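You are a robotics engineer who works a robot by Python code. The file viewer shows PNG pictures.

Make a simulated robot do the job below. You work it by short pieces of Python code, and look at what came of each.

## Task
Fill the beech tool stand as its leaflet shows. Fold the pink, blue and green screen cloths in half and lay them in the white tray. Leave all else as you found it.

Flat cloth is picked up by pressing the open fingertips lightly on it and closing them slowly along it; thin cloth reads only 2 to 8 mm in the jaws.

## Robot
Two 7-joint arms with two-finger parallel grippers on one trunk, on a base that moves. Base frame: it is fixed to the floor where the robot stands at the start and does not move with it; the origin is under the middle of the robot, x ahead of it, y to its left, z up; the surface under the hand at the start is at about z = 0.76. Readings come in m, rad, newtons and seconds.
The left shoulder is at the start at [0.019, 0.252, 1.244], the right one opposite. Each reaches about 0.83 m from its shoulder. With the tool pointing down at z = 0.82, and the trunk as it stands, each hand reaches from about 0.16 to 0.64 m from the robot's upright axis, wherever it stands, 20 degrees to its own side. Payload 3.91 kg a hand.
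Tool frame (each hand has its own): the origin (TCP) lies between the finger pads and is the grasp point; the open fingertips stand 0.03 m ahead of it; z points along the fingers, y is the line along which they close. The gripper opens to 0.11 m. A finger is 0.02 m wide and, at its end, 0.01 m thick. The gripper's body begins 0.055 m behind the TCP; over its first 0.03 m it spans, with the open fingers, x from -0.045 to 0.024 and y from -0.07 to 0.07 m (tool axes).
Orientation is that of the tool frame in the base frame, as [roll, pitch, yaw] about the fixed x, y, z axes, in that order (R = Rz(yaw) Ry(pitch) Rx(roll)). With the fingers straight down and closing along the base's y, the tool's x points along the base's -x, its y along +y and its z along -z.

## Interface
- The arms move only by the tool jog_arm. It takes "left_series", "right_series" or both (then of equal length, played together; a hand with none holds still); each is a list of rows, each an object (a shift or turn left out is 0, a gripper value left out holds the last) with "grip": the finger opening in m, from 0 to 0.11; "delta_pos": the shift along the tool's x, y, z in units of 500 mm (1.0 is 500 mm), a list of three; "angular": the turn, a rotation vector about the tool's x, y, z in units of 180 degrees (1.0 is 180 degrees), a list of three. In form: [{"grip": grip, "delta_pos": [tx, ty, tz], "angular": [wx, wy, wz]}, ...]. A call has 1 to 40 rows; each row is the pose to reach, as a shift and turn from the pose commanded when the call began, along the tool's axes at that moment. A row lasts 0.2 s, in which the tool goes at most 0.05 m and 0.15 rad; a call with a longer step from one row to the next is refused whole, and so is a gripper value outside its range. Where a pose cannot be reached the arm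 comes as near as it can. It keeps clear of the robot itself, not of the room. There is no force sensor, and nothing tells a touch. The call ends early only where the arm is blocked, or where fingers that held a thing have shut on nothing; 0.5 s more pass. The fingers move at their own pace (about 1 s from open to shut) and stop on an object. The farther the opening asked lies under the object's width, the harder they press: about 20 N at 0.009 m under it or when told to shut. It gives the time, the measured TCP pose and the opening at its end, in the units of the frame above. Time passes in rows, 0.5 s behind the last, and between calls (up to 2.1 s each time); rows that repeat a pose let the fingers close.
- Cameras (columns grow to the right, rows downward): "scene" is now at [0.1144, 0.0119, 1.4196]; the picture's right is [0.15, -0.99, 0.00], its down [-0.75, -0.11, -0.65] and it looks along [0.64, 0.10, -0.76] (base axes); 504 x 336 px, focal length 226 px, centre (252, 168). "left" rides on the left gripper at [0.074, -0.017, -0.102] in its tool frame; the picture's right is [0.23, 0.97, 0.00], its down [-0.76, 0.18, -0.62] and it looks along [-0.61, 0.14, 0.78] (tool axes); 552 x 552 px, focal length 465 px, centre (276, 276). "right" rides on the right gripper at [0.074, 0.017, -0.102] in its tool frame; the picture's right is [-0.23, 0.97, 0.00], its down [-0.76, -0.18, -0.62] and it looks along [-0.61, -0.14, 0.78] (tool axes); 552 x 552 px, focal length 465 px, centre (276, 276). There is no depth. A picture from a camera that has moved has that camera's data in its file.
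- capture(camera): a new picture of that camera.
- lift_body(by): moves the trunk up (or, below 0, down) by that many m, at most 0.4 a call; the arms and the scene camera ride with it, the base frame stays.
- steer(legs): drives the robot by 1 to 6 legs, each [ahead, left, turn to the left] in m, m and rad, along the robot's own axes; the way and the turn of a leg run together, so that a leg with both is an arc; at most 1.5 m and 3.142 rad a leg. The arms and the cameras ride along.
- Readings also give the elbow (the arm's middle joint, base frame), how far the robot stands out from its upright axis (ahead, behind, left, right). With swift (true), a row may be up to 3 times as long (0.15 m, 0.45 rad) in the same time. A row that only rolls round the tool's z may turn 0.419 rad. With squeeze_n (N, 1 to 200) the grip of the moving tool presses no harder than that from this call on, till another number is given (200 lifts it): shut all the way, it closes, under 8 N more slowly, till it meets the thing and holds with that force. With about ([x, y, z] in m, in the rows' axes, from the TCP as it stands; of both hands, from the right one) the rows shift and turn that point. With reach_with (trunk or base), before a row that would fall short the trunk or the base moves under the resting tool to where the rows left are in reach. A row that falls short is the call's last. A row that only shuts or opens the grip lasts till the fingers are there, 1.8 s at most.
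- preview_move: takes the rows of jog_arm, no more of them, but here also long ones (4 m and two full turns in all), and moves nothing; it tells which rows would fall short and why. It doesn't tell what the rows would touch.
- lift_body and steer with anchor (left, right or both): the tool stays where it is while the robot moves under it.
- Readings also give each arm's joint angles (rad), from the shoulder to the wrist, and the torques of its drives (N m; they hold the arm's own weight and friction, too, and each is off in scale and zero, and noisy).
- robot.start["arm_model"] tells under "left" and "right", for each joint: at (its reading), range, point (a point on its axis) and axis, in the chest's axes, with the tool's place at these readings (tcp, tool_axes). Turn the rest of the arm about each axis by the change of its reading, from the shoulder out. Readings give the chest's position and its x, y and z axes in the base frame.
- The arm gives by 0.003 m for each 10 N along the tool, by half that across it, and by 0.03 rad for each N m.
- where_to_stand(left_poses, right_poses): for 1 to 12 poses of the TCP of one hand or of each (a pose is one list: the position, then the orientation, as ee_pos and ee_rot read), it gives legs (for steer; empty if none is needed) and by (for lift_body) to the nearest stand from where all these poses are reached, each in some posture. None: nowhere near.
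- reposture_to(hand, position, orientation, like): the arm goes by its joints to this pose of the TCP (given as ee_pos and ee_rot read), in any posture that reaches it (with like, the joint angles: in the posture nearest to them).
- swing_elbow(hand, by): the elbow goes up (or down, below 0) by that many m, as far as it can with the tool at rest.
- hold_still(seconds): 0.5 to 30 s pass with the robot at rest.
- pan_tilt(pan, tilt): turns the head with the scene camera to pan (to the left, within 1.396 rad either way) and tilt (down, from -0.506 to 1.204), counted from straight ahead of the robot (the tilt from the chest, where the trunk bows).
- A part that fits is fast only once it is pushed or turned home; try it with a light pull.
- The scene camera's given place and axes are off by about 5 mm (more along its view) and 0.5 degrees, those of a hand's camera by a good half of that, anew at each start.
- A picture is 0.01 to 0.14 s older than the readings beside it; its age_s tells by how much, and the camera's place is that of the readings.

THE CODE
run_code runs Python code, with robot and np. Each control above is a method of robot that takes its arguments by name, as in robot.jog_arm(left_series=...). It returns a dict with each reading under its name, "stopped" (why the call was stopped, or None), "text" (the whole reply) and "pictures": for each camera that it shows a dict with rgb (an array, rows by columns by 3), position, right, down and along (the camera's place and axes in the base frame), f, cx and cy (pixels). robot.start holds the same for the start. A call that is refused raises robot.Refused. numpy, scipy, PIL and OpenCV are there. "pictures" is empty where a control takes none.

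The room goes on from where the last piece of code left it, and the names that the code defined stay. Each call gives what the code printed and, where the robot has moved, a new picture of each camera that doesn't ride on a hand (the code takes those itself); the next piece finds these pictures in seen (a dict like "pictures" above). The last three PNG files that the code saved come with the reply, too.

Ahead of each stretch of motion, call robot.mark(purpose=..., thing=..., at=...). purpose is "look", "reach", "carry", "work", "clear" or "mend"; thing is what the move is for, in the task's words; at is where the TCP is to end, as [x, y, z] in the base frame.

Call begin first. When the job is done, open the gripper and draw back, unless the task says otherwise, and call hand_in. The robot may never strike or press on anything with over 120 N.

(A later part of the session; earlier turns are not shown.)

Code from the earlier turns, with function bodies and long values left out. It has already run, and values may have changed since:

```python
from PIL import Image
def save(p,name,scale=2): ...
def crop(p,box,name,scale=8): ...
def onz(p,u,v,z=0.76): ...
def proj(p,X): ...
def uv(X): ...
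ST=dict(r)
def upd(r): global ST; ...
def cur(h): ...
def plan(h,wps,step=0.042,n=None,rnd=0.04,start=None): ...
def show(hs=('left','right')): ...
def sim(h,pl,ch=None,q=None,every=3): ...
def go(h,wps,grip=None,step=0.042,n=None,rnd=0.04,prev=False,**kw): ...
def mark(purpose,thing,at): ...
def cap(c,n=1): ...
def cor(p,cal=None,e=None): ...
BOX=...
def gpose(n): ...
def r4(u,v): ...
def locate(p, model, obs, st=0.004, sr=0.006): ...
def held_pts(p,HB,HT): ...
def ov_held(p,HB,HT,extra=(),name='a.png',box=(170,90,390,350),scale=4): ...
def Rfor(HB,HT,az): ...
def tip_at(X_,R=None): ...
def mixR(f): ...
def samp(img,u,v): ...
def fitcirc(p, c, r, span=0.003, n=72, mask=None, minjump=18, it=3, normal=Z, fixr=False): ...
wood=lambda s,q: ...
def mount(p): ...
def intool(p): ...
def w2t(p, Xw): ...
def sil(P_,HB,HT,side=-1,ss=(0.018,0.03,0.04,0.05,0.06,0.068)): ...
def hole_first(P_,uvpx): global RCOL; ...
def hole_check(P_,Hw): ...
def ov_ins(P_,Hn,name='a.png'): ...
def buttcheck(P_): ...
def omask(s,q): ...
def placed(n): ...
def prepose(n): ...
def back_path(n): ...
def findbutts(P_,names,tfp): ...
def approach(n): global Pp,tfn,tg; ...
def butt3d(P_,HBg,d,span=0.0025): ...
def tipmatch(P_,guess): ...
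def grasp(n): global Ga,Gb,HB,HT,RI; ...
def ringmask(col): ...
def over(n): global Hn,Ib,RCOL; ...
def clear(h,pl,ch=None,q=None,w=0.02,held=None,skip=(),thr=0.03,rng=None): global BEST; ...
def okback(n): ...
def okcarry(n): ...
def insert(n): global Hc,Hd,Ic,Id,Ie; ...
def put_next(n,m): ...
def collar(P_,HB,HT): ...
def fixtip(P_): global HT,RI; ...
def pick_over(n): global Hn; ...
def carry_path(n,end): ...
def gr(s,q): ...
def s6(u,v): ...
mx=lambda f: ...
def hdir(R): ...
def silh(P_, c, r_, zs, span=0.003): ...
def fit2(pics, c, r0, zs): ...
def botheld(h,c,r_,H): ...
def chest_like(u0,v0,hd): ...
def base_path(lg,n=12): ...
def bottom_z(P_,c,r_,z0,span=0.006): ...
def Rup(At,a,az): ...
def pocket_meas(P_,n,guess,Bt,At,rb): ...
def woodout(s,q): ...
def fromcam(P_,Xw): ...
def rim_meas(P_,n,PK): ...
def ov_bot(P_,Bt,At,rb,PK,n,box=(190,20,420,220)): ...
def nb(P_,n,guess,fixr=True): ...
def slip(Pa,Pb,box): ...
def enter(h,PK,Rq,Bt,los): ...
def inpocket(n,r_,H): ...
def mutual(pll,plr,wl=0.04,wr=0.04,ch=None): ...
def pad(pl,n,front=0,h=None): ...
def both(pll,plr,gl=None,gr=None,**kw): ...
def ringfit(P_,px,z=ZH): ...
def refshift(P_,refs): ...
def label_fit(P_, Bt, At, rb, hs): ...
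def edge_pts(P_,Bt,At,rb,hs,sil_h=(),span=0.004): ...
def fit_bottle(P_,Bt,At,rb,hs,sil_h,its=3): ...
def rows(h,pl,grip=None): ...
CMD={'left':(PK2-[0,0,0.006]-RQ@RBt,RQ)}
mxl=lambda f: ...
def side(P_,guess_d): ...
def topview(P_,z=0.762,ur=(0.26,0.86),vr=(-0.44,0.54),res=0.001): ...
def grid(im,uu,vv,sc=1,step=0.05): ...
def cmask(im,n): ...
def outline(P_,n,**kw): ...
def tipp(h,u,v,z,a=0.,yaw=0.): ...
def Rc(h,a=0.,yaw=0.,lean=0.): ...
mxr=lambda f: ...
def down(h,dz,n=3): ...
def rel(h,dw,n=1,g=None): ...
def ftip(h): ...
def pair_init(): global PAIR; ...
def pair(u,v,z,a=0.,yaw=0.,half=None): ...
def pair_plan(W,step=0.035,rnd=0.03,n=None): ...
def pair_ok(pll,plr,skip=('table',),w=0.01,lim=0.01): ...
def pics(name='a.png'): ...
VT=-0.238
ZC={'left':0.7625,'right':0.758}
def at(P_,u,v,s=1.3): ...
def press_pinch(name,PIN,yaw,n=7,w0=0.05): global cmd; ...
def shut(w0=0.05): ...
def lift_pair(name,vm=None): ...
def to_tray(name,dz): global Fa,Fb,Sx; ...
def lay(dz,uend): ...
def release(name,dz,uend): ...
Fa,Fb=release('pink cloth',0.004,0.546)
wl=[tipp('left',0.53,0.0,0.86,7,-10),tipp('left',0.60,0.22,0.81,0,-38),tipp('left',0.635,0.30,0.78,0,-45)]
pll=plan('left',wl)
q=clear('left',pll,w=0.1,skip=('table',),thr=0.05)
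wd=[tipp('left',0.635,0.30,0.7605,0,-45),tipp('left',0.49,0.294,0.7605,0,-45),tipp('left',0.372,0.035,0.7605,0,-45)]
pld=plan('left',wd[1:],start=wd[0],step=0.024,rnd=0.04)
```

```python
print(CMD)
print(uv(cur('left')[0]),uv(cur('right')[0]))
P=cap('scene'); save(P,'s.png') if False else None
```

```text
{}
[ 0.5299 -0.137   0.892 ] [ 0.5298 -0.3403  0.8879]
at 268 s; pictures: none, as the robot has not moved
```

```python
print(BOX)
P=cap('scene',2); crop(P,(0,0,504,336),'s.png',2.5)
wl=[tipp('left',0.53,0.0,0.86,7,-10),tipp('left',0.60,0.22,0.81,0,-38),tipp('left',0.635,0.30,0.78,0,-45)]
pl=plan('left',wl); q=clear('left',pl,w=0.1,skip=('table',))
go('left',wl,grip=0.1,prev=True);
```

```text
{'table': ([0.286, -0.42, 0.72], [0.86, 0.52, 0.76]), 'shelf': ([0.62, -0.41, 1.08], [0.86, 0.07, 1.1]), 'leaflet': ([0.63, -0.385, 1.1], [0.86, 0.045, 1.4]), 'wallL': ([-1, 0.517, 0], [0.9, 0.7, 2]), 'wallB': ([0.84, -0.45, 0], [1, 0.6, 2]), 'standlo': ([0.311, -0.385, 0.76], [0.425, -0.112, 0.788]), 'standhi': ([0.383, -0.39, 0.76], [0.425, -0.112, 0.816]), 'tray': ([0.5, -0.392, 0.76], [0.706, -0.086, 0.793]), 'sd_red': ([np.float64(0.3884964997972397), np.float64(-0.14316302547015766), 0.81], [np.float64(0.40649649979723973), np.float64(-0.12516302547015765), 0.906]), 'sd_orange': ([np.float64(0.3883034678123163), np.float64(-0.17536163716327124), 0.81], [np.float64(0.4063034678123163), np.float64(-0.15736163716327123), 0.906]), 'sd_yellow': ([np.float64(0.3883052475590067), np.float64(-0.20769507612673613), 0.81], [np.float64(0.4063052475590067), np.float64(-0.1896950761267361), 0.906]), 'sd_green': ([np.float64(0.38827610516434413), np.float64(-0.23996810288662132), 0.81], [np.float64(0.40627610516434415), np.float64(-0.2219681028866213), 0.906]), 'sd_blue': ([np.float64(0.3883029058727411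), np.float64(-0.2723456251416908), 0.81], [np.float64(0.4063029058727411), np.float64(-0.2543456251416908), 0.906]), 'sd_purple': ([np.float64(0.3880148693176737), np.float64(-0.30480900706559233), 0.81], [np.float64(0.4060148693176737), np.float64(-0.2868090070655923), 0.906]), 'sd_pink': ([np.float64(0.3880824891529874), np.float64(-0.33742536529907285), 0.81], [np.float64(0.4060824891529874), np.float64(-0.31942536529907284), 0.906]), 'sd_white': ([np.float64(0.3878655538109419), np.float64(-0.36976816183713657), 0.81], [np.float64(0.4058655538109419), np.float64(-0.35176816183713655), 0.906]), 'in_yellow': ([np.float64(0.33469999999999994), np.float64(-0.3485), 0.78], [np.float64(0.35869999999999996), np.float64(-0.32449999999999996), 0.821]), 'cap_yellow': ([np.float64(0.33869999999999995), np.float64(-0.3445), 0.78], [np.float64(0.35469999999999996), np.float64(-0.32849999999999996), 0.849]), 'in_green': ([np.float64(0.33299999999999985), np.float64(-0.29429999999999995), 0.78], [np.float64(0.3609999999999999), np.float64(-0.2662999999999999), 0.831]), 'cap_green': ([np.float64(0.33899999999999986), np.float64(-0.28829999999999995), 0.78], [np.float64(0.35499999999999987), np.float64(-0.27229999999999993), 0.859]), 'in_red': ([np.float64(0.3309999999999999), np.float64(-0.23629999999999995), 0.78], [np.float64(0.36299999999999993), np.float64(-0.20429999999999998), 0.842]), 'cap_red': ([np.float64(0.3389999999999999), np.float64(-0.22829999999999998), 0.78], [np.float64(0.3549999999999999), np.float64(-0.21229999999999996), 0.87]), 'in_blue': ([np.float64(0.3284999999999999), np.float64(-0.17699999999999996), 0.78], [np.float64(0.36649999999999994), np.float64(-0.13899999999999998), 0.857]), 'cap_blue': ([np.float64(0.3394999999999999), np.float64(-0.16599999999999998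), 0.78], [np.float64(0.3554999999999999), np.float64(-0.14999999999999997), 0.885]), 'rack': ([0.668, -0.06, 0.76], [0.79, 0.225, 0.785])}
left rows 14 ikerr 0.0 margin [1.4  0.61 1.37 0.67 1.63 0.19 0.85] {'fore/shelf': (0.017, 6), 'tip/rack': (0.011, 11), 'finger/rack': (0.026, 12)}
every row is in reach
at 268 s; pictures: scene, s.png
```

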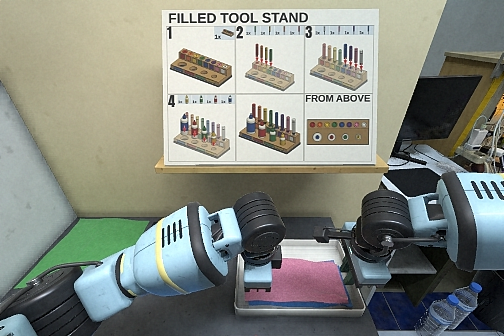

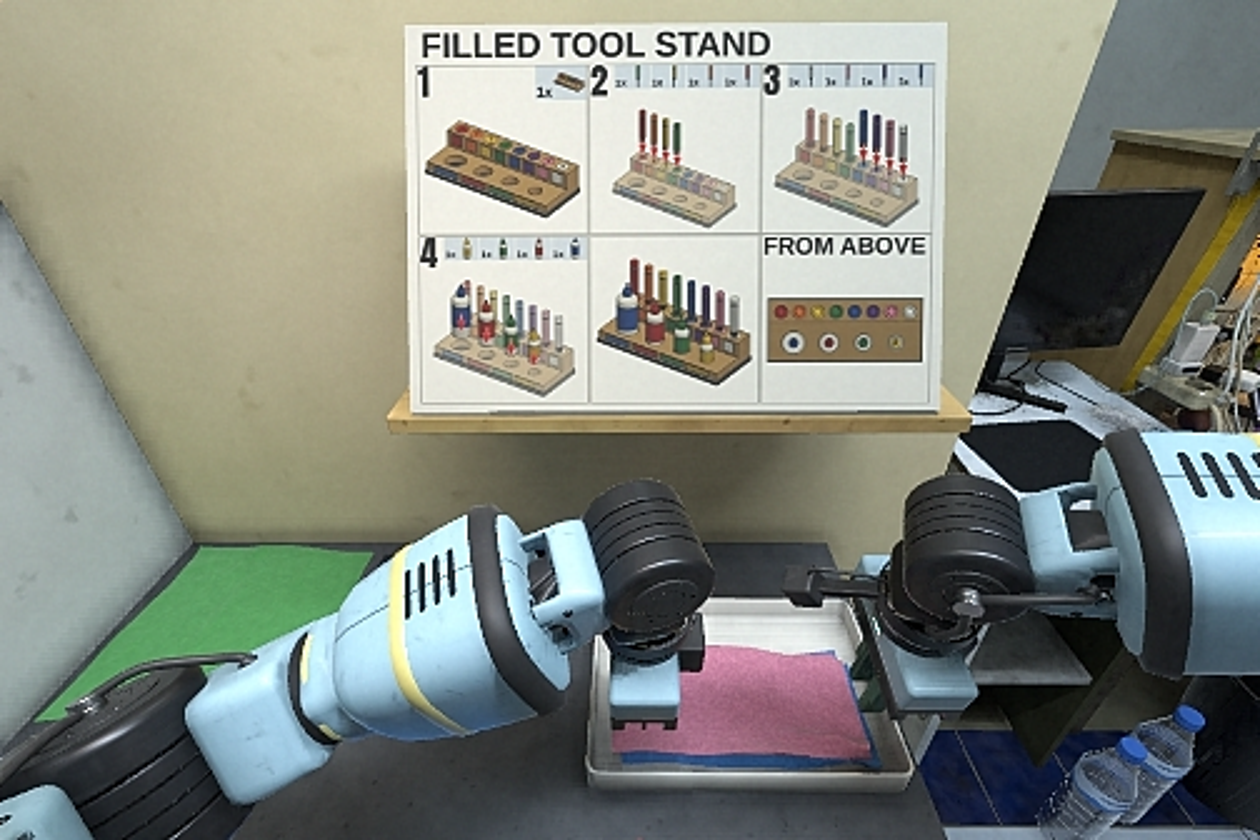

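```python
wl=[tipp('left',0.53,0.0,0.86,7,-10),tipp('left',0.59,0.23,0.815,0,-38),tipp('left',0.635,0.30,0.78,0,-45)]
pl=plan('left',wl); q=clear('left',pl,w=0.1,skip=('table',))
if BEST>0.01:
    mark('reach','green cloth',wl[-1][0]); go('left',wl,grip=0.1)
    a=cap('left',2); save(a,'a.png',1.3)
    print(uv(ST['left_elbow']) if 'left_elbow' in ST else [k for k in ST])
```

```text
left rows 14 ikerr 0.0 margin [1.4  0.61 1.37 0.67 1.62 0.19 0.85] {'fore/shelf': (0.022, 6), 'tip/rack': (0.016, 11), 'finger/rack': (0.028, 12)}
left uvz [0.635  0.3004 0.8098] z [-0.002 -0.001 -1.   ] w 0.0997 elb [0.331 0.334 1.041] q [1.585, 0.771, -1.178, 1.021, 1.269, -1.468, -2.155]
[0.3306 0.334  1.0411]
at 271 s; pictures: scene, a.png
```

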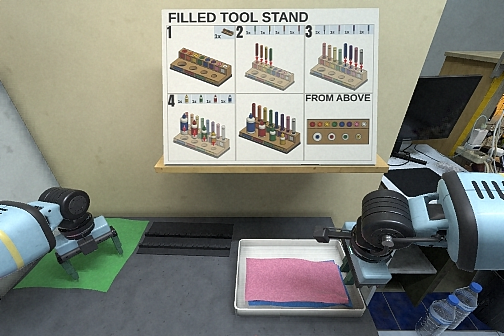

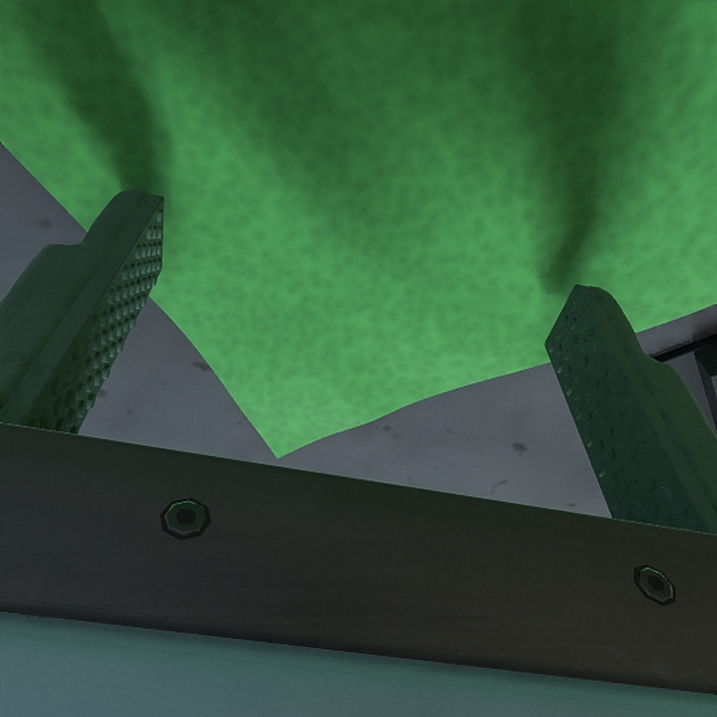

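```python
p,R=cur('left')
from PIL import ImageDraw
im=Image.fromarray(a['rgb']).resize((718,718),Image.LANCZOS);d=ImageDraw.Draw(im)
for s in (-1,1):
    pts=[]
    for dx,dy in ((-0.01,0.05),(0.01,0.05),(0.01,0.06),(-0.01,0.06),(-0.01,0.05)):
        X=p+R[:,0]*dx+R[:,1]*s*dy;X[2]=ZC['left'];pts.append(tuple(np.array(proj(cor(a),X)).ravel()[:2]*1.3))
    d.line(pts,fill=(255,0,0),width=2);print(uv(p+R[:,1]*s*0.055))
im.save('a.png')
print(at(a,279,456),at(a,0,143),at(a,716,305))
wd=[tipp('left',0.635,0.30,0.7605,0,-45),tipp('left',0.49,0.294,0.7605,0,-45),tipp('left',0.372,0.035,0.7605,0,-45)]
pld=plan('left',wd,step=0.024);clear('left',pld,w=0.1,skip=('table',));
```

```text
[0.5961 0.3393 0.8098]
[0.6738 0.2614 0.8098]
[0.5649 0.2486 0.7625] [0.5735 0.374  0.7625] [0.7112 0.2327 0.7625]
left rows 21 ikerr 0.0 margin [1.4  1.16 1.24 0.27 1.58 0.35 0.84] {'elbow/wallL': (0.02, 8), 'tip/rack': (0.027, 0), 'finger/rack': (0.022, 1)}
at 271 s; pictures: a.png
```

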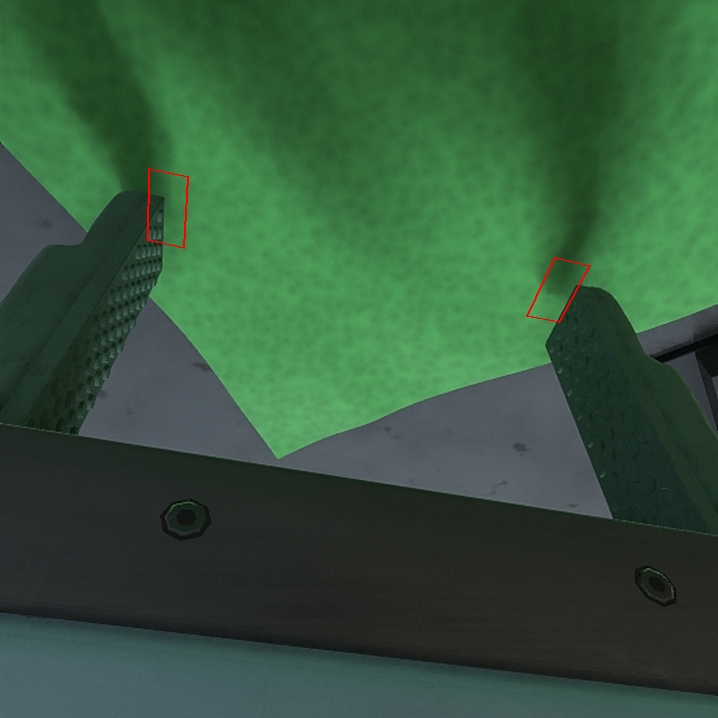

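```python
tg=wd[0]
mark('work','green cloth',wd[-1][0])
plp=[(tg[0]+[0,0,0.012],tg[1]),(tg[0]+[0,0,0.005],tg[1]),tg]
r=upd(robot.jog_arm(left_series=rows('left',plp,0.1)));print(r['stopped']);show(['left'])
give=(cur('left')[0][2]-tg[0][2])*1000;print('give',give,ST['left_joint torques'])
a=cap('left',2); save(a,'a.png',1.3)
```

```text
None
left uvz [0.635  0.2998 0.7949] z [ 0.001 -0.001 -1.   ] w 0.0995 elb [0.333 0.33  1.034] q [1.562, 0.752, -1.178, 0.988, 1.258, -1.436, -2.171]
give 4.4000000000000705 [14.93, 2.11, 5.88, 1.9, -0.18, 0.3, 0.08]
at 272 s; pictures: scene, a.png
```

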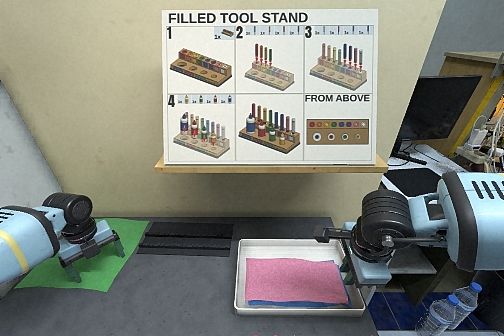

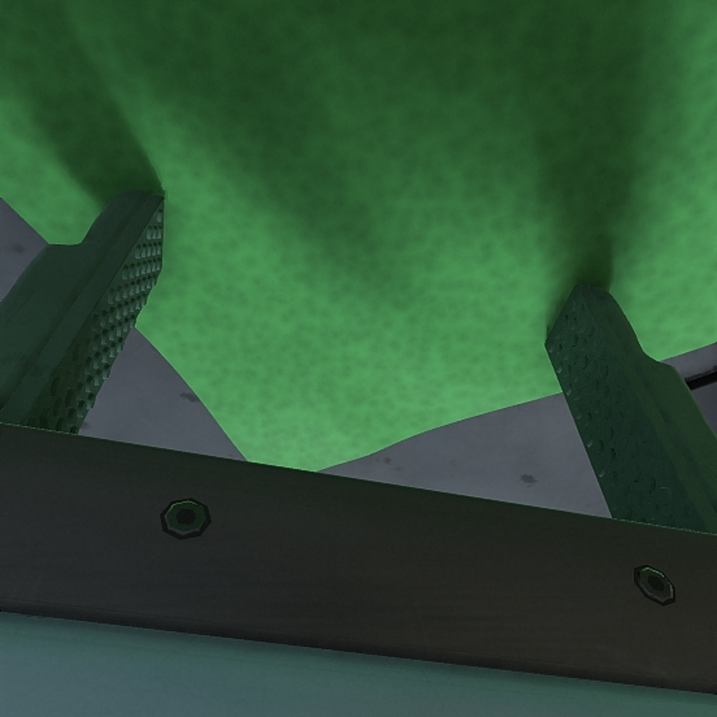

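```python
CMD['left']=tg
w1=[tipp('left',0.625,0.2996,0.7618,0,-45),tipp('left',0.565,0.297,0.7614,0,-45)]
pl1=plan('left',w1,step=0.02,start=tg)
print([uv(p).round(4) for p,_ in pl1])
r=upd(robot.jog_arm(left_series=rows('left',pl1,0.1)));print(r['stopped']);show(['left'])
last=pl1[-1]
print('give',(cur('left')[0][2]-last[0][2])*1000,ST['left_joint torques'])
a=cap('left',2); save(a,'a.png',1.3)
```

```text
[array([0.6273, 0.2997, 0.7914]), array([0.614 , 0.2991, 0.7916]), array([0.5985, 0.2985, 0.7916]), array([0.5829, 0.2978, 0.7915]), array([0.5712, 0.2973, 0.7914]), array([0.565 , 0.297 , 0.7914])]
None
left uvz [0.5673 0.2965 0.7946] z [ 0.006  0.001 -1.   ] w 0.0993 elb [0.274 0.383 1.035] q [1.438, 0.976, -1.152, 1.405, 1.265, -1.429, -1.981]
give 3.1999999999999806 [10.87, 5.52, 7.54, 2.03, 0.33, -0.4, 0.21]
at 274 s; pictures: scene, a.png
```

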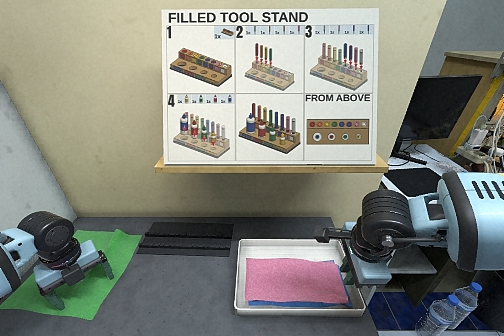

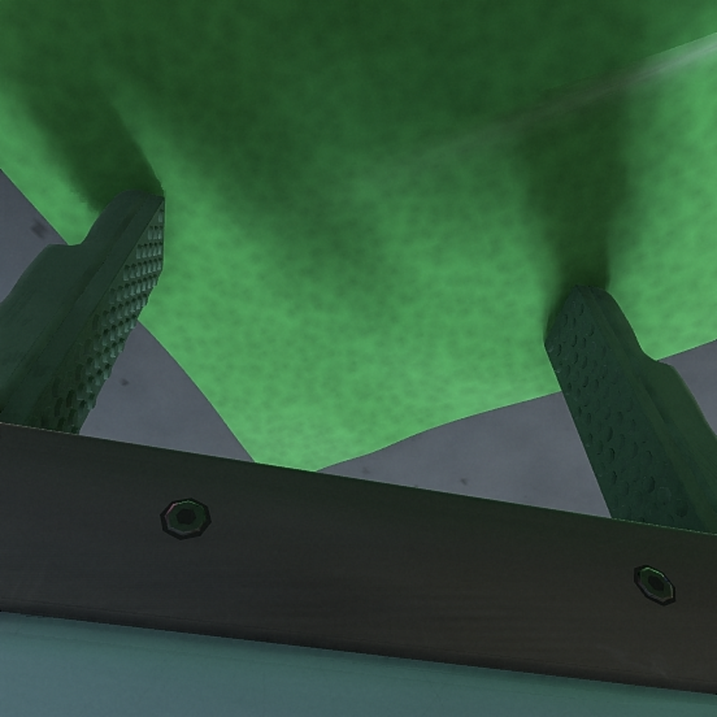

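```python
S_=cap('scene',2);crop(S_,(0,190,250,336),'s.png',5)
w2=[tipp('left',0.49,0.294,0.7610,0,-45),tipp('left',0.372,0.035,0.7605,0,-45)]
pl2=plan('left',w2,step=0.024,start=last);clear('left',pl2,w=0.1,skip=('table',))
for px,py in ((140,235),(92,320),(78,230)): print(uv(onz(cor(S_),px,py,0.761)))
print([uv(p).round(3)[:2] for p,_ in pl2])
```

```text
left rows 17 ikerr 0.0 margin [1.55 1.17 1.26 0.27 1.59 0.34 1.05] {'elbow/wallL': (0.021, 4)}
[0.7485 0.2372 0.761 ]
[0.4956 0.241  0.761 ]
[0.771  0.4547 0.761 ]
[array([0.553, 0.297]), array([0.534, 0.296]), array([0.511, 0.295]), array([0.491, 0.288]), array([0.479, 0.27 ]), array([0.47 , 0.249]), array([0.46 , 0.228]), array([0.45 , 0.207]), array([0.441, 0.186]), array([0.431, 0.165]), array([0.422, 0.144]), array([0.412, 0.123]), array([0.402, 0.102]), array([0.393, 0.08 ]), array([0.383, 0.059]), array([0.376, 0.043]), array([0.372, 0.035])]
at 274 s; pictures: s.png
```

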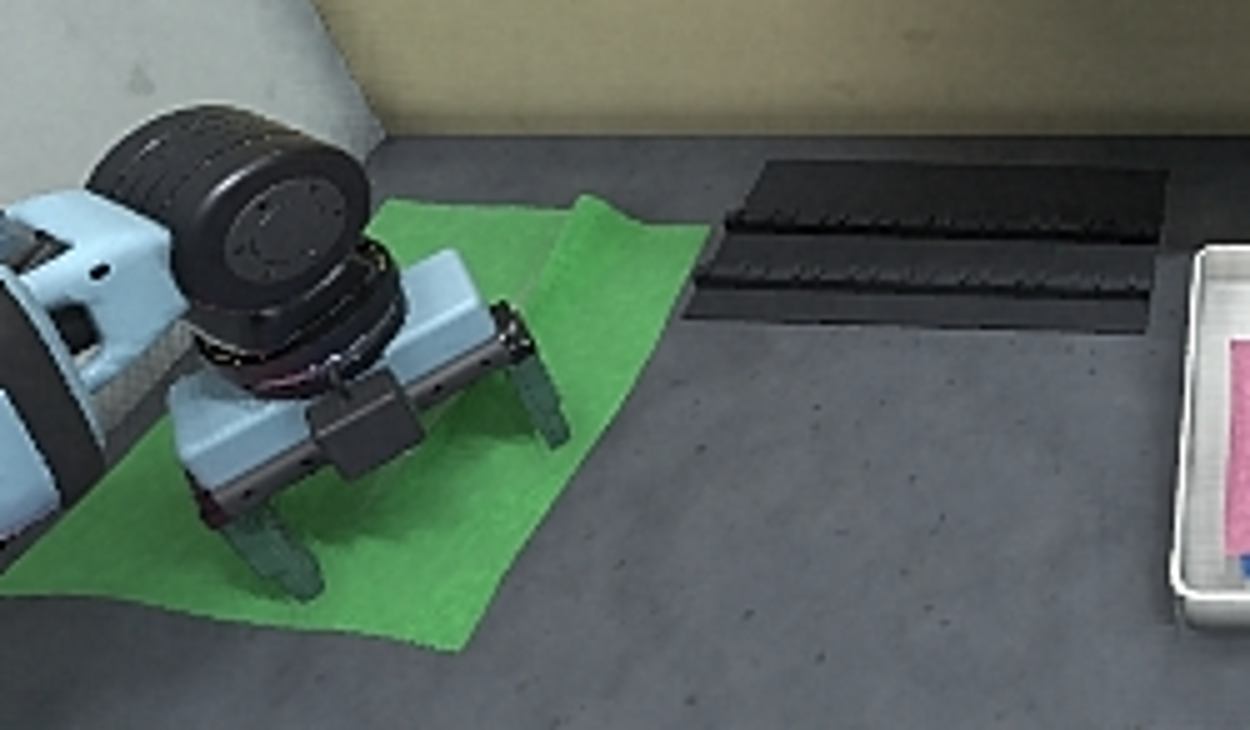

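```python
w2=[tipp('left',0.476,0.291,0.7610,0,-45),tipp('left',0.372,0.035,0.7605,0,-45)]
pl2=plan('left',w2,step=0.024,start=last);clear('left',pl2,w=0.1,skip=('table',))
print([uv(p).round(3)[:2] for p,_ in pl2])
if BEST>0.015:
    CMD['left']=last
    r=upd(robot.jog_arm(left_series=rows('left',pl2,0.1)));print(r['stopped']);show(['left'])
    last=pl2[-1]
    print('give',(cur('left')[0][2]-last[0][2])*1000,ST['left_joint torques'])
    a=cap('left',2); save(a,'a.png',1.3)
```

```text
left rows 18 ikerr 0.0 margin [1.55 1.17 1.26 0.27 1.59 0.34 1.05] {'elbow/wallL': (0.016, 4)}
[array([0.554, 0.296]), array([0.535, 0.295]), array([0.513, 0.293]), array([0.491, 0.292]), array([0.475, 0.282]), array([0.465, 0.264]), array([0.457, 0.243]), array([0.448, 0.223]), array([0.44 , 0.202]), array([0.432, 0.182]), array([0.423, 0.161]), array([0.415, 0.141]), array([0.407, 0.12 ]), array([0.398, 0.1  ]), array([0.39 , 0.079]), array([0.382, 0.059]), array([0.375, 0.043]), array([0.372, 0.035])]
None
left uvz [0.3736 0.0359 0.7926] z [ 0.003  0.004 -1.   ] w 0.0995 elb [0.289 0.331 0.969] q [1.272, 0.764, -1.306, 2.241, 0.974, -1.672, -0.984]
give 2.0999999999999908 [9.8, 0.78, 6.71, 5.22, 0.38, 0.58, 0.1]
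at 278 s; pictures: scene, a.png
```

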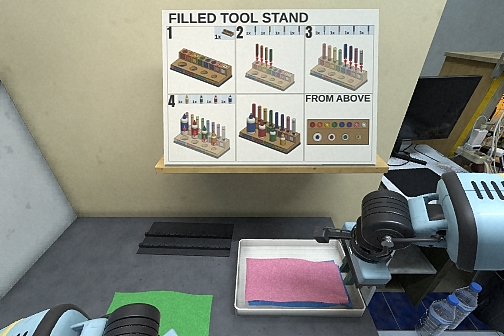

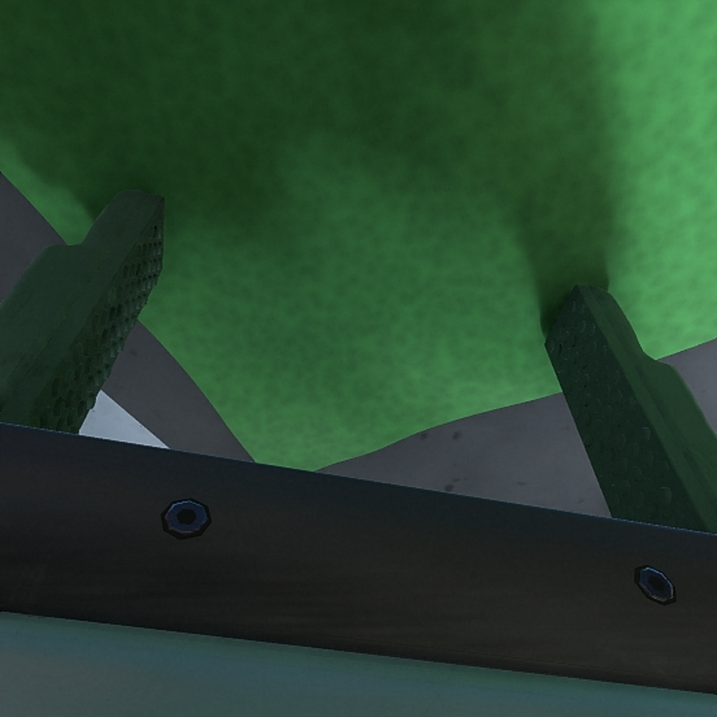

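```python
S_=seen['scene'] if False else cap('scene',2)
for px,py in ((213,295),(114,292)): print(uv(onz(cor(S_),px,py,0.761)))
p,R=cur('left')
pll=plan('left',[(p+[0,0,0.035],R),tipp('left',0.43,0.18,0.875)],n=11,rnd=0.02)
plr=plan('right',[tipp('right',0.515,-0.24,0.91,5),tipp('right',0.46,-0.07,0.925),tipp('right',0.425,-0.005,0.905)],n=11)
print([uv(x).round(3) for x,_ in pll])
ok=pair_ok(pll,plr,w=0.05);print(ok)
gl=[0.1,0.1,0.09,0.08,0.07,0.06]+[0.05]*5
if ok:
    mark('reach','green cloth',tipp('right',0.425,0.0,0.761)[0]);both(pll,plr,gl,0.05);Ga,Gb=pics()
```

```text
[ 0.5526 -0.0297  0.761 ]
[0.5608 0.2249 0.761 ]
[array([0.374, 0.036, 0.808]), array([0.375, 0.04 , 0.83 ]), array([0.382, 0.057, 0.839]), array([0.389, 0.074, 0.848]), array([0.395, 0.091, 0.857]), array([0.402, 0.109, 0.867]), array([0.409, 0.126, 0.876]), array([0.416, 0.143, 0.885]), array([0.422, 0.16 , 0.894]), array([0.427, 0.173, 0.901]), array([0.43 , 0.18 , 0.905])]
left rows 11 ikerr 0.0 margin [1.59 1.17 1.28 0.21 1.51 0.27 2.03] {'elbow/wallL': (0.025, 10)}
right rows 11 ikerr 0.0 margin [0.66 0.25 0.51 0.57 1.19 0.7  2.68] {}
arm to arm 0.022
every row is in reach
True
left uvz [0.4286 0.1788 0.9021] z [-0.001 -0.004 -1.   ] w 0.0501 elb [0.231 0.415 1.054] q [1.365, 1.14, -0.958, 2.206, 1.354, -1.716, -0.599]
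right uvz [ 0.4249 -0.0048  0.9359] z [ 0.002  0.004 -1.   ] w 0.0498 elb [ 0.413 -0.303  1.205] q [2.257, -0.15, -1.834, 1.543, -1.333, 1.283, 0.063]
at 280 s; pictures: scene, a.png
```

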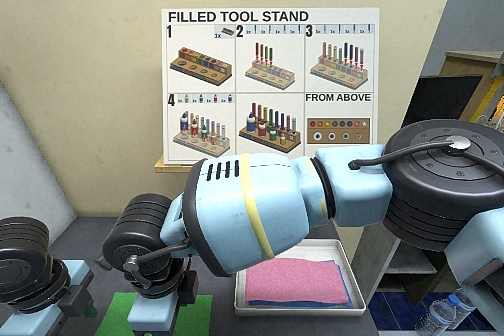

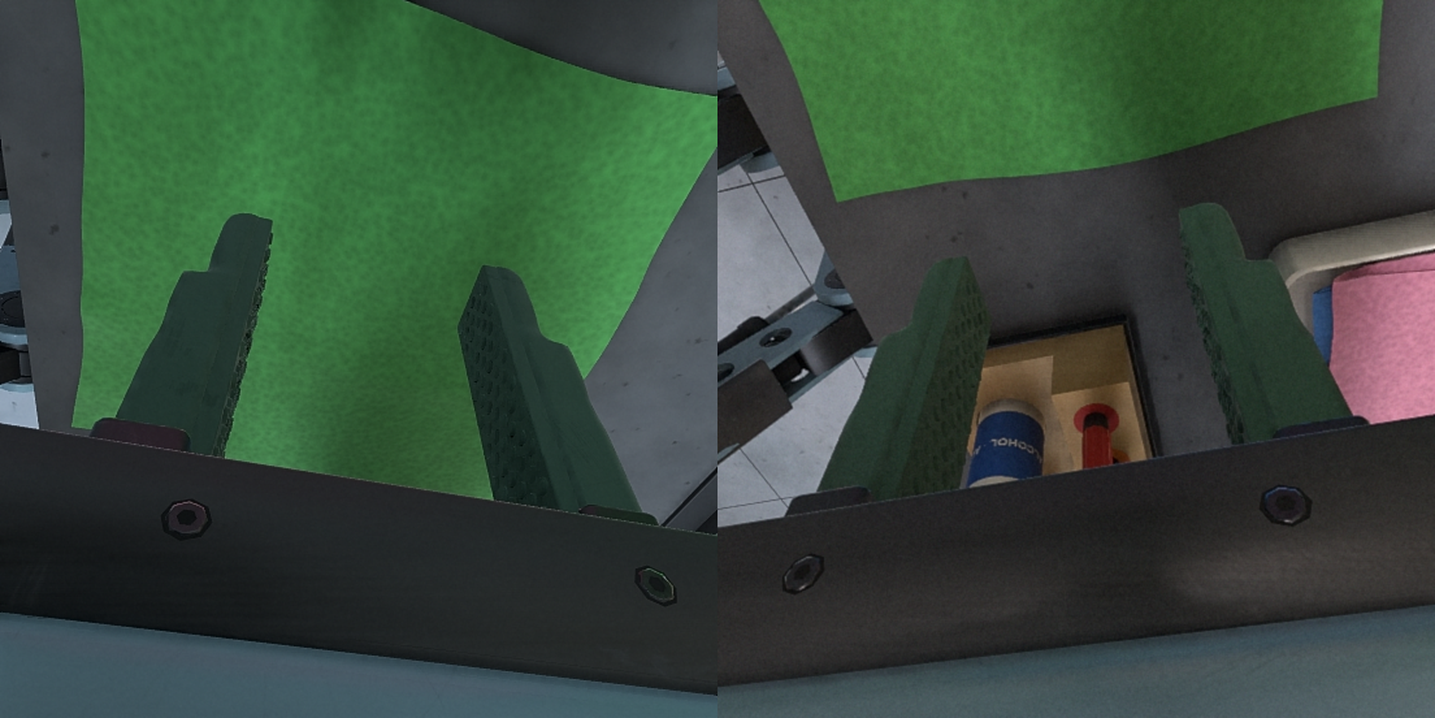

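```python
print('R corners',at(Gb,836-718,202),at(Gb,1378-718,97))
print('R edge',at(Gb,1100-718,167),at(Gb,950-718,182),at(Gb,1250-718,124))
print('R near',at(Gb,760-718,0),at(Gb,797-718,80),'far',at(Gb,1383-718,0))
print('L near',at(Ga,75,0),at(Ga,83,150),at(Ga,81,330),at(Ga,72,427))
print('L left',at(Ga,406,0),at(Ga,500,37),at(Ga,600,75),at(Ga,717,95))
print('L far',at(Ga,717,150),at(Ga,660,250),at(Ga,585,375))
print(ZC)
```

```text
R corners [ 0.3001 -0.0252  0.758 ] [ 0.5536 -0.0364  0.758 ]
R edge [ 0.4286 -0.0384  0.758 ] [ 0.3576 -0.0287  0.758 ] [ 0.4983 -0.0349  0.758 ]
R near [0.3111 0.0599 0.758 ] [0.3101 0.0295 0.758 ] far [0.553  0.0017 0.758 ]
L near [0.3186 0.2014 0.7625] [0.319  0.1481 0.7625] [0.3142 0.0565 0.7625] [ 0.3063 -0.0133  0.7625]
L left [0.4301 0.2278 0.7625] [0.4659 0.2245 0.7625] [0.5065 0.2211 0.7625] [0.5526 0.2249 0.7625]
L far [0.5647 0.2065 0.7625] [0.566  0.1613 0.7625] [0.5663 0.0877 0.7625]
{'left': 0.7625, 'right': 0.758}
at 280 s; pictures: none, as the robot has not moved
```

```python
print(press_pinch('green cloth',{'left':(0.438,0.196),'right':(0.428,-0.007)},-2))
```

```text
left rows 9 ikerr 0.0 margin [1.62 1.42 1.49 0.32 1.53 0.31 2.25] {'elbow/wallL': (0.025, 2)}
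right rows 9 ikerr 0.0 margin [0.73 0.18 0.51 0.97 1.35 0.74 2.91] {}
arm to arm 0.023
every row is in reach
left uvz [0.4376 0.1964 0.7935] z [ 0.006  0.002 -1.   ] w 0.0498 elb [0.218 0.409 1.025] q [1.196, 1.117, -1.084, 2.042, 1.138, -1.471, -0.752]
right uvz [ 0.4286 -0.0077  0.7889] z [-0.002  0.002 -1.   ] w 0.0498 elb [ 0.412 -0.284  1.115] q [1.99, -0.218, -2.046, 1.398, -1.525, 1.103, 0.077]
{'left': np.float64(3.0999999999999917), 'right': np.float64(3.0000000000001137)}
left [9.29, 5.02, 7.15, 1.77, 0.1, 0.04, 0.06]
right [13.89, -0.34, 6.55, 1.69, 0.4, -0.11, -0.02]
None
left uvz [0.4368 0.1958 0.7934] z [-0.004  0.    -1.   ] w 0.0022 elb [0.218 0.409 1.025] q [1.196, 1.114, -1.084, 2.042, 1.145, -1.478, -0.749]
right uvz [ 0.4305 -0.0071  0.7889] z [ 0.007  0.005 -1.   ] w 0.0034 elb [ 0.412 -0.284  1.116] q [1.993, -0.218, -2.047, 1.4, -1.532, 1.1, 0.087]
True
at 290 s; pictures: scene, a.png
```

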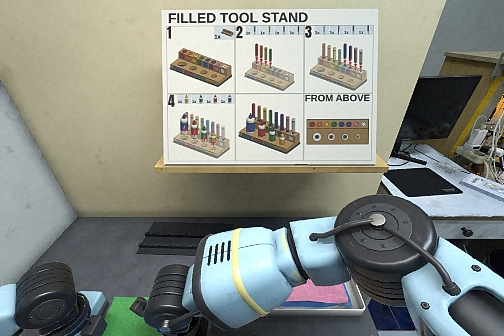

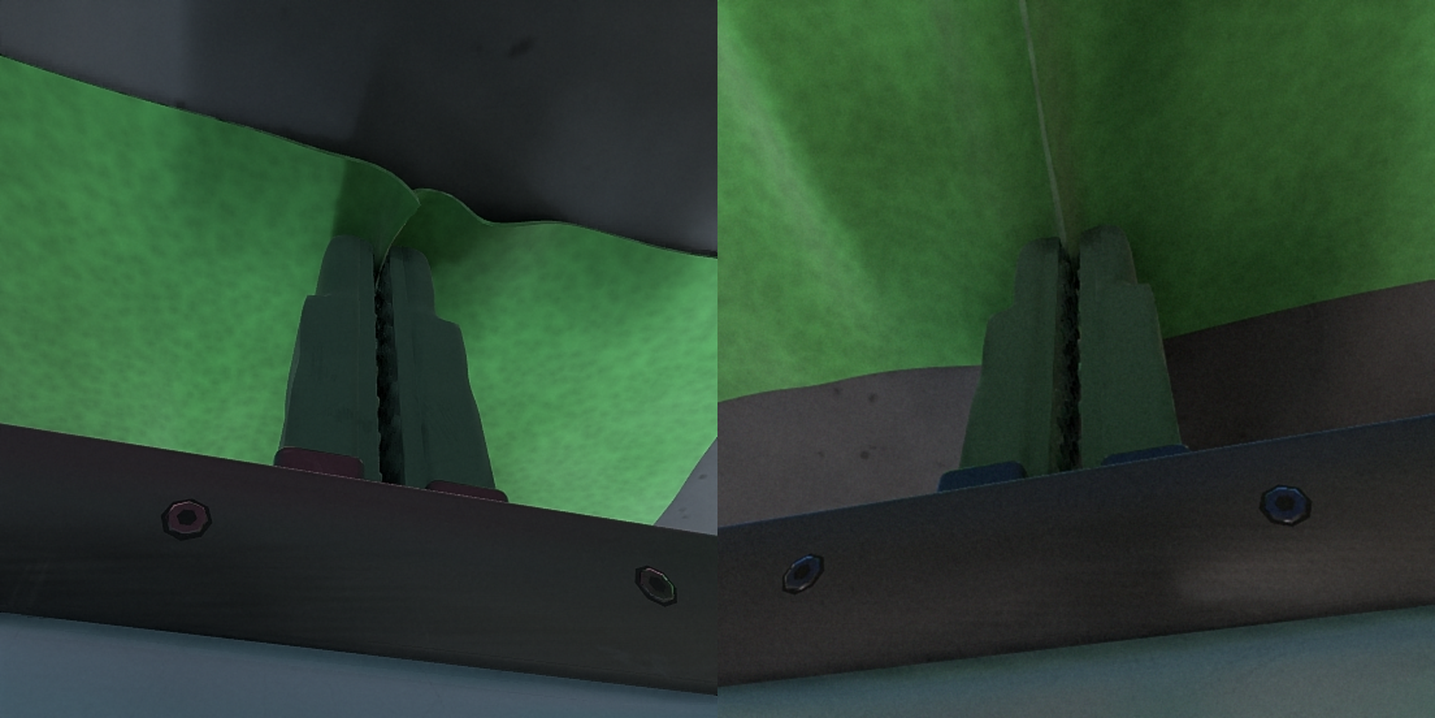

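```python
print(lift_pair('green cloth'))
```

```text
{'half': np.float64(0.10143509530540276), 'dz': {'left': np.float64(0.002400193607189016), 'right': np.float64(-0.002098973065071452)}} yaw -1.7024781173683412 mid [0.4337 0.0945 0.7612]
left rows 10 ikerr 0.0 margin [1.56 1.37 1.48 0.27 1.54 0.33 2.25] {'elbow/wallL': (0.017, 9)}
right rows 10 ikerr 0.0 margin [0.69 0.18 0.52 0.94 1.33 0.76 2.89] {}
arm to arm 0.049
every row is in reach
left uvz [0.4455 0.1914 0.9371] z [ 0.139  0.002 -0.99 ] w 0.0022 elb [0.222 0.423 1.071] q [1.396, 1.189, -0.902, 2.241, 1.321, -1.682, -0.627]
right uvz [ 0.4469 -0.0121  0.9334] z [ 0.134  0.004 -0.991] w 0.0027 elb [ 0.411 -0.306  1.216] q [2.285, -0.141, -1.88, 1.578, -1.447, 1.243, 0.11]
True
at 294 s; pictures: scene, a.png
```

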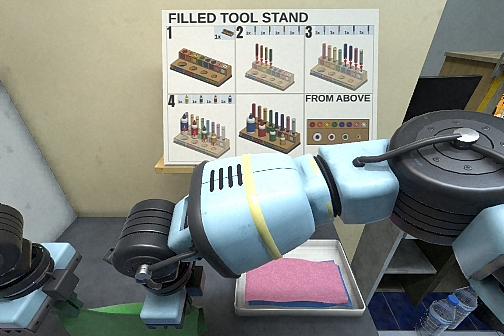

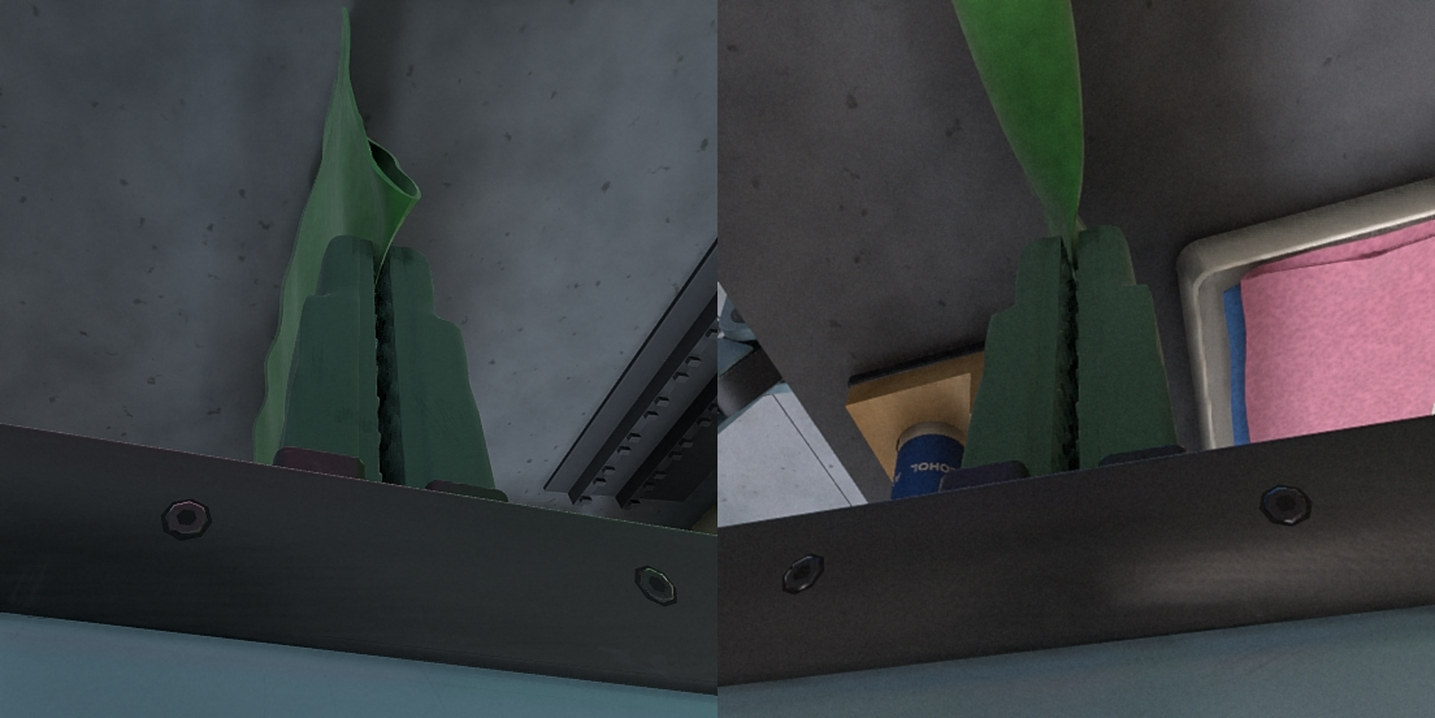

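```python
to_tray('green cloth',0.008)
```

```text
left rows 18 ikerr 0.0 margin [1.4  0.55 1.34 0.28 1.58 0.34 2.38] {'elbow/wallL': (0.02, 0), 'body/shelf': (0.019, 13)}
right rows 18 ikerr 0.0 margin [0.51 0.27 0.17 0.62 0.43 0.77 2.68] {'body/shelf': (0.023, 13)}
arm to arm 0.049
every row is in reach
left uvz [ 0.6429 -0.138   0.9216] z [ 0.709 -0.006 -0.706] w 0.0022 elb [0.395 0.144 0.999] q [1.555, 0.152, -1.232, 1.566, 0.344, -1.525, -0.368]
right uvz [ 0.6435 -0.3396  0.9191] z [ 0.711  0.001 -0.703] w 0.0025 elb [ 0.363 -0.575  1.191] q [2.269, 0.689, -2.164, 1.881, -2.438, 0.935, 0.061]
at 299 s; pictures: scene, a.png, s.png
```

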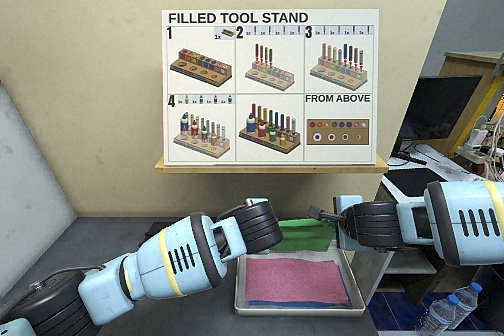

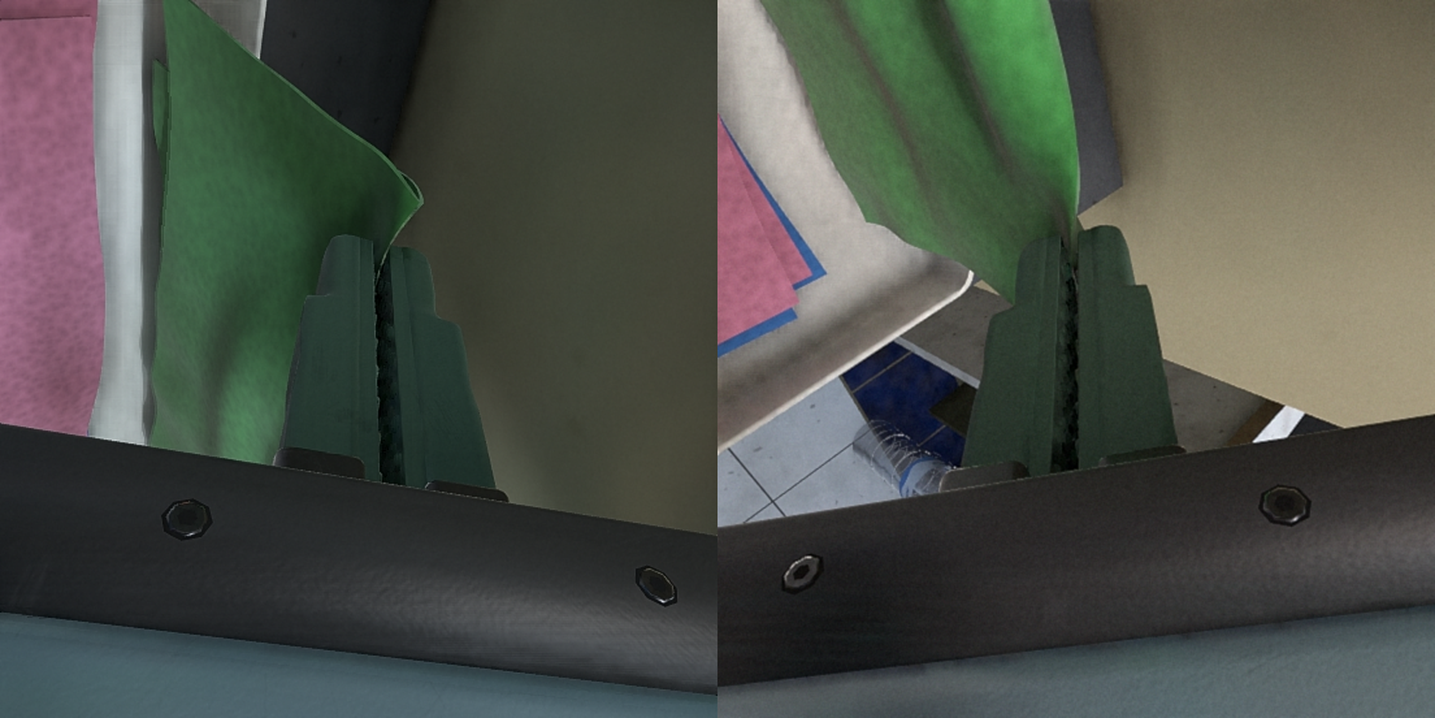

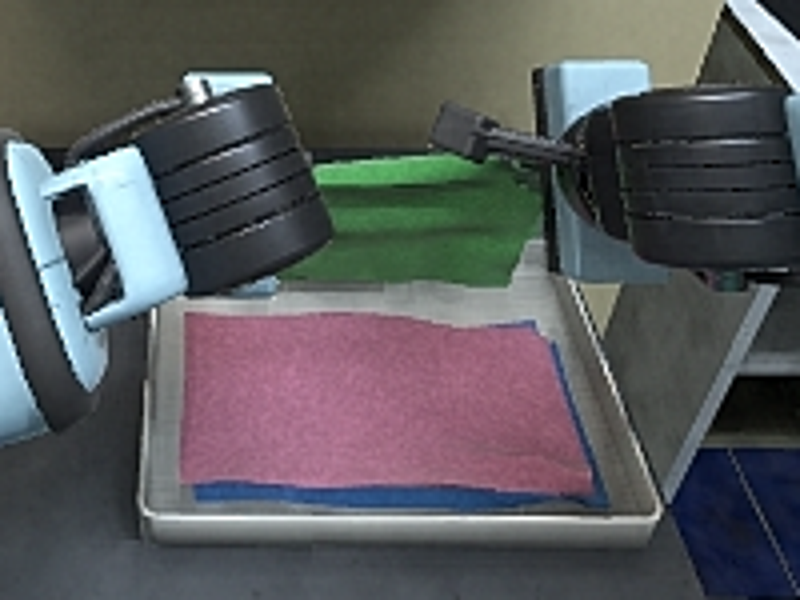

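```python
def ray(P_,px,py):
    P_=cor(P_);d=np.array(P_['along'])+np.array(P_['right'])*(px-P_['cx'])/P_['f']+np.array(P_['down'])*(py-P_['cy'])/P_['f'];return np.array(P_['position']),d/np.linalg.norm(d)
def tri2(rs):
    A=sum(np.eye(3)-np.outer(d,d) for o,d in rs);b=sum((np.eye(3)-np.outer(d,d))@o for o,d in rs);X=np.linalg.solve(A,b)
    return uv(X),[round(float(np.linalg.norm(np.cross(X-o,d))),4) for o,d in rs]
print(tri2([ray(Fb,(868-718)/1.3,222/1.3),ray(Sx,510/4+200,286/4+180)]))
for z in (0.765,0.775): print(z,uv(onz(cor(Sx),400/4+200,281/4+180,z)),uv(onz(cor(Sx),510/4+200,286/4+180,z)),uv(onz(cor(Fa),160/1.3,250/1.3,z)))
print('pink far',uv(onz(cor(Sx),300/4+200,314/4+180,0.768)),'near',uv(onz(cor(Sx),300/4+200,482/4+180,0.768)))
crop(Fa,(0,0,552,400),'a.png',2);crop(Fb,(0,0,552,400),'b.png',2)
```

```text
(array([ 0.662 , -0.3461,  0.7874]), [0.0005, 0.0005])
0.765 [ 0.677  -0.2708  0.765 ] [ 0.6719 -0.3512  0.765 ] [ 0.6804 -0.2003  0.765 ]
0.775 [ 0.6691 -0.2683  0.775 ] [ 0.6641 -0.3472  0.775 ] [ 0.6744 -0.1936  0.775 ]
pink far [ 0.647  -0.1935  0.768 ] near [ 0.5299 -0.1831  0.768 ]
at 299 s; pictures: a.png, b.png
```

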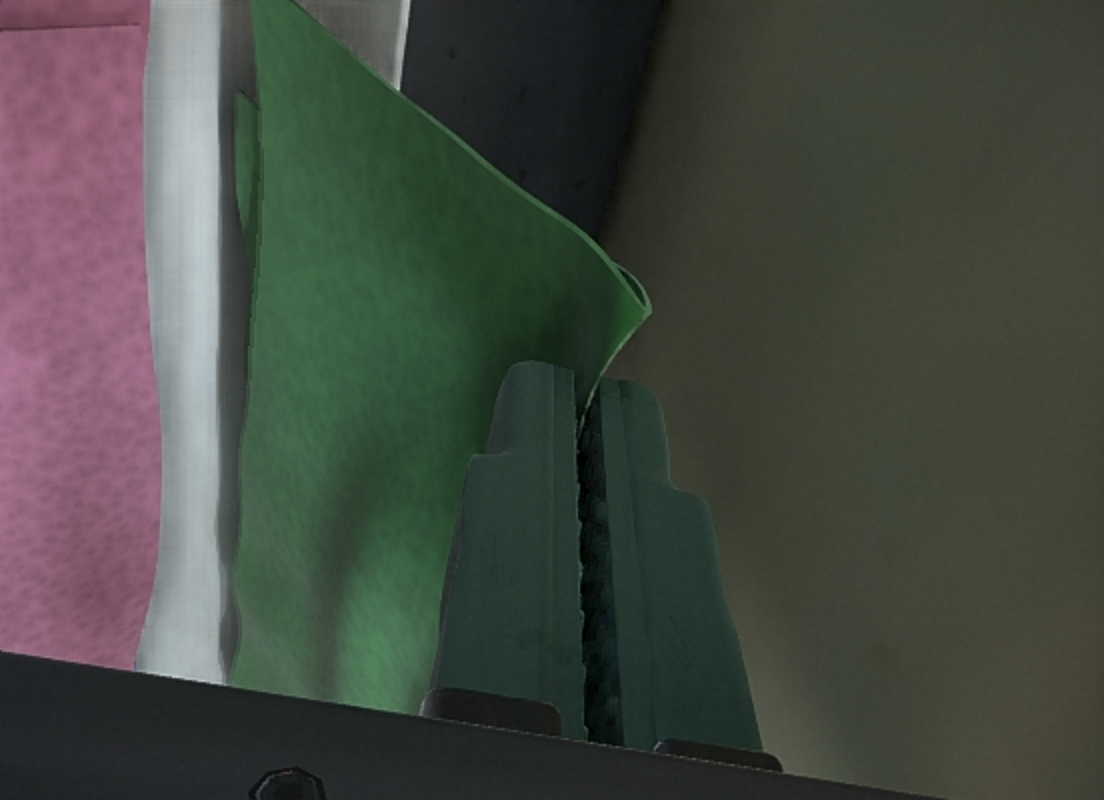

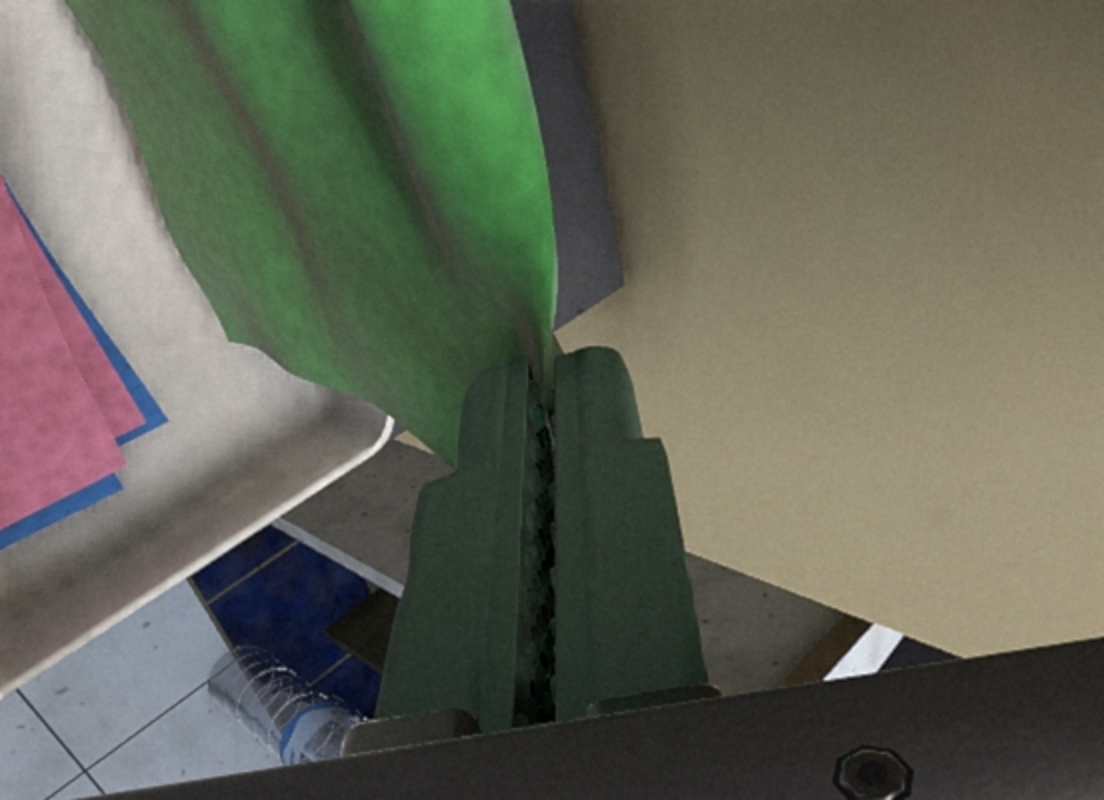

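```python
La,Lb=lay(0.008,0.546)
Sx=cap('scene',2);crop(Sx,(200,180,400,330),'s.png',4)
```

```text
left rows 14 ikerr 0.0 margin [1.42 0.54 1.32 0.9  2.2  0.31 2.62] {}
right rows 14 ikerr 0.0 margin [0.71 1.06 0.32 0.59 0.42 1.07 2.83] {}
arm to arm 0.049
every row is in reach
left uvz [ 0.5378 -0.1361  0.8126] z [ 0.259 -0.001 -0.966] w 0.0022 elb [0.364 0.142 0.945] q [1.37, 0.143, -1.182, 1.581, 0.651, -1.702, -0.393]
right uvz [ 0.5384 -0.3392  0.8077] z [ 0.259 -0.    -0.966] w 0.0025 elb [ 0.368 -0.574  1.15 ] q [2.126, 0.688, -2.171, 1.887, -1.974, 0.962, -0.199]
at 302 s; pictures: scene, a.png, s.png
```

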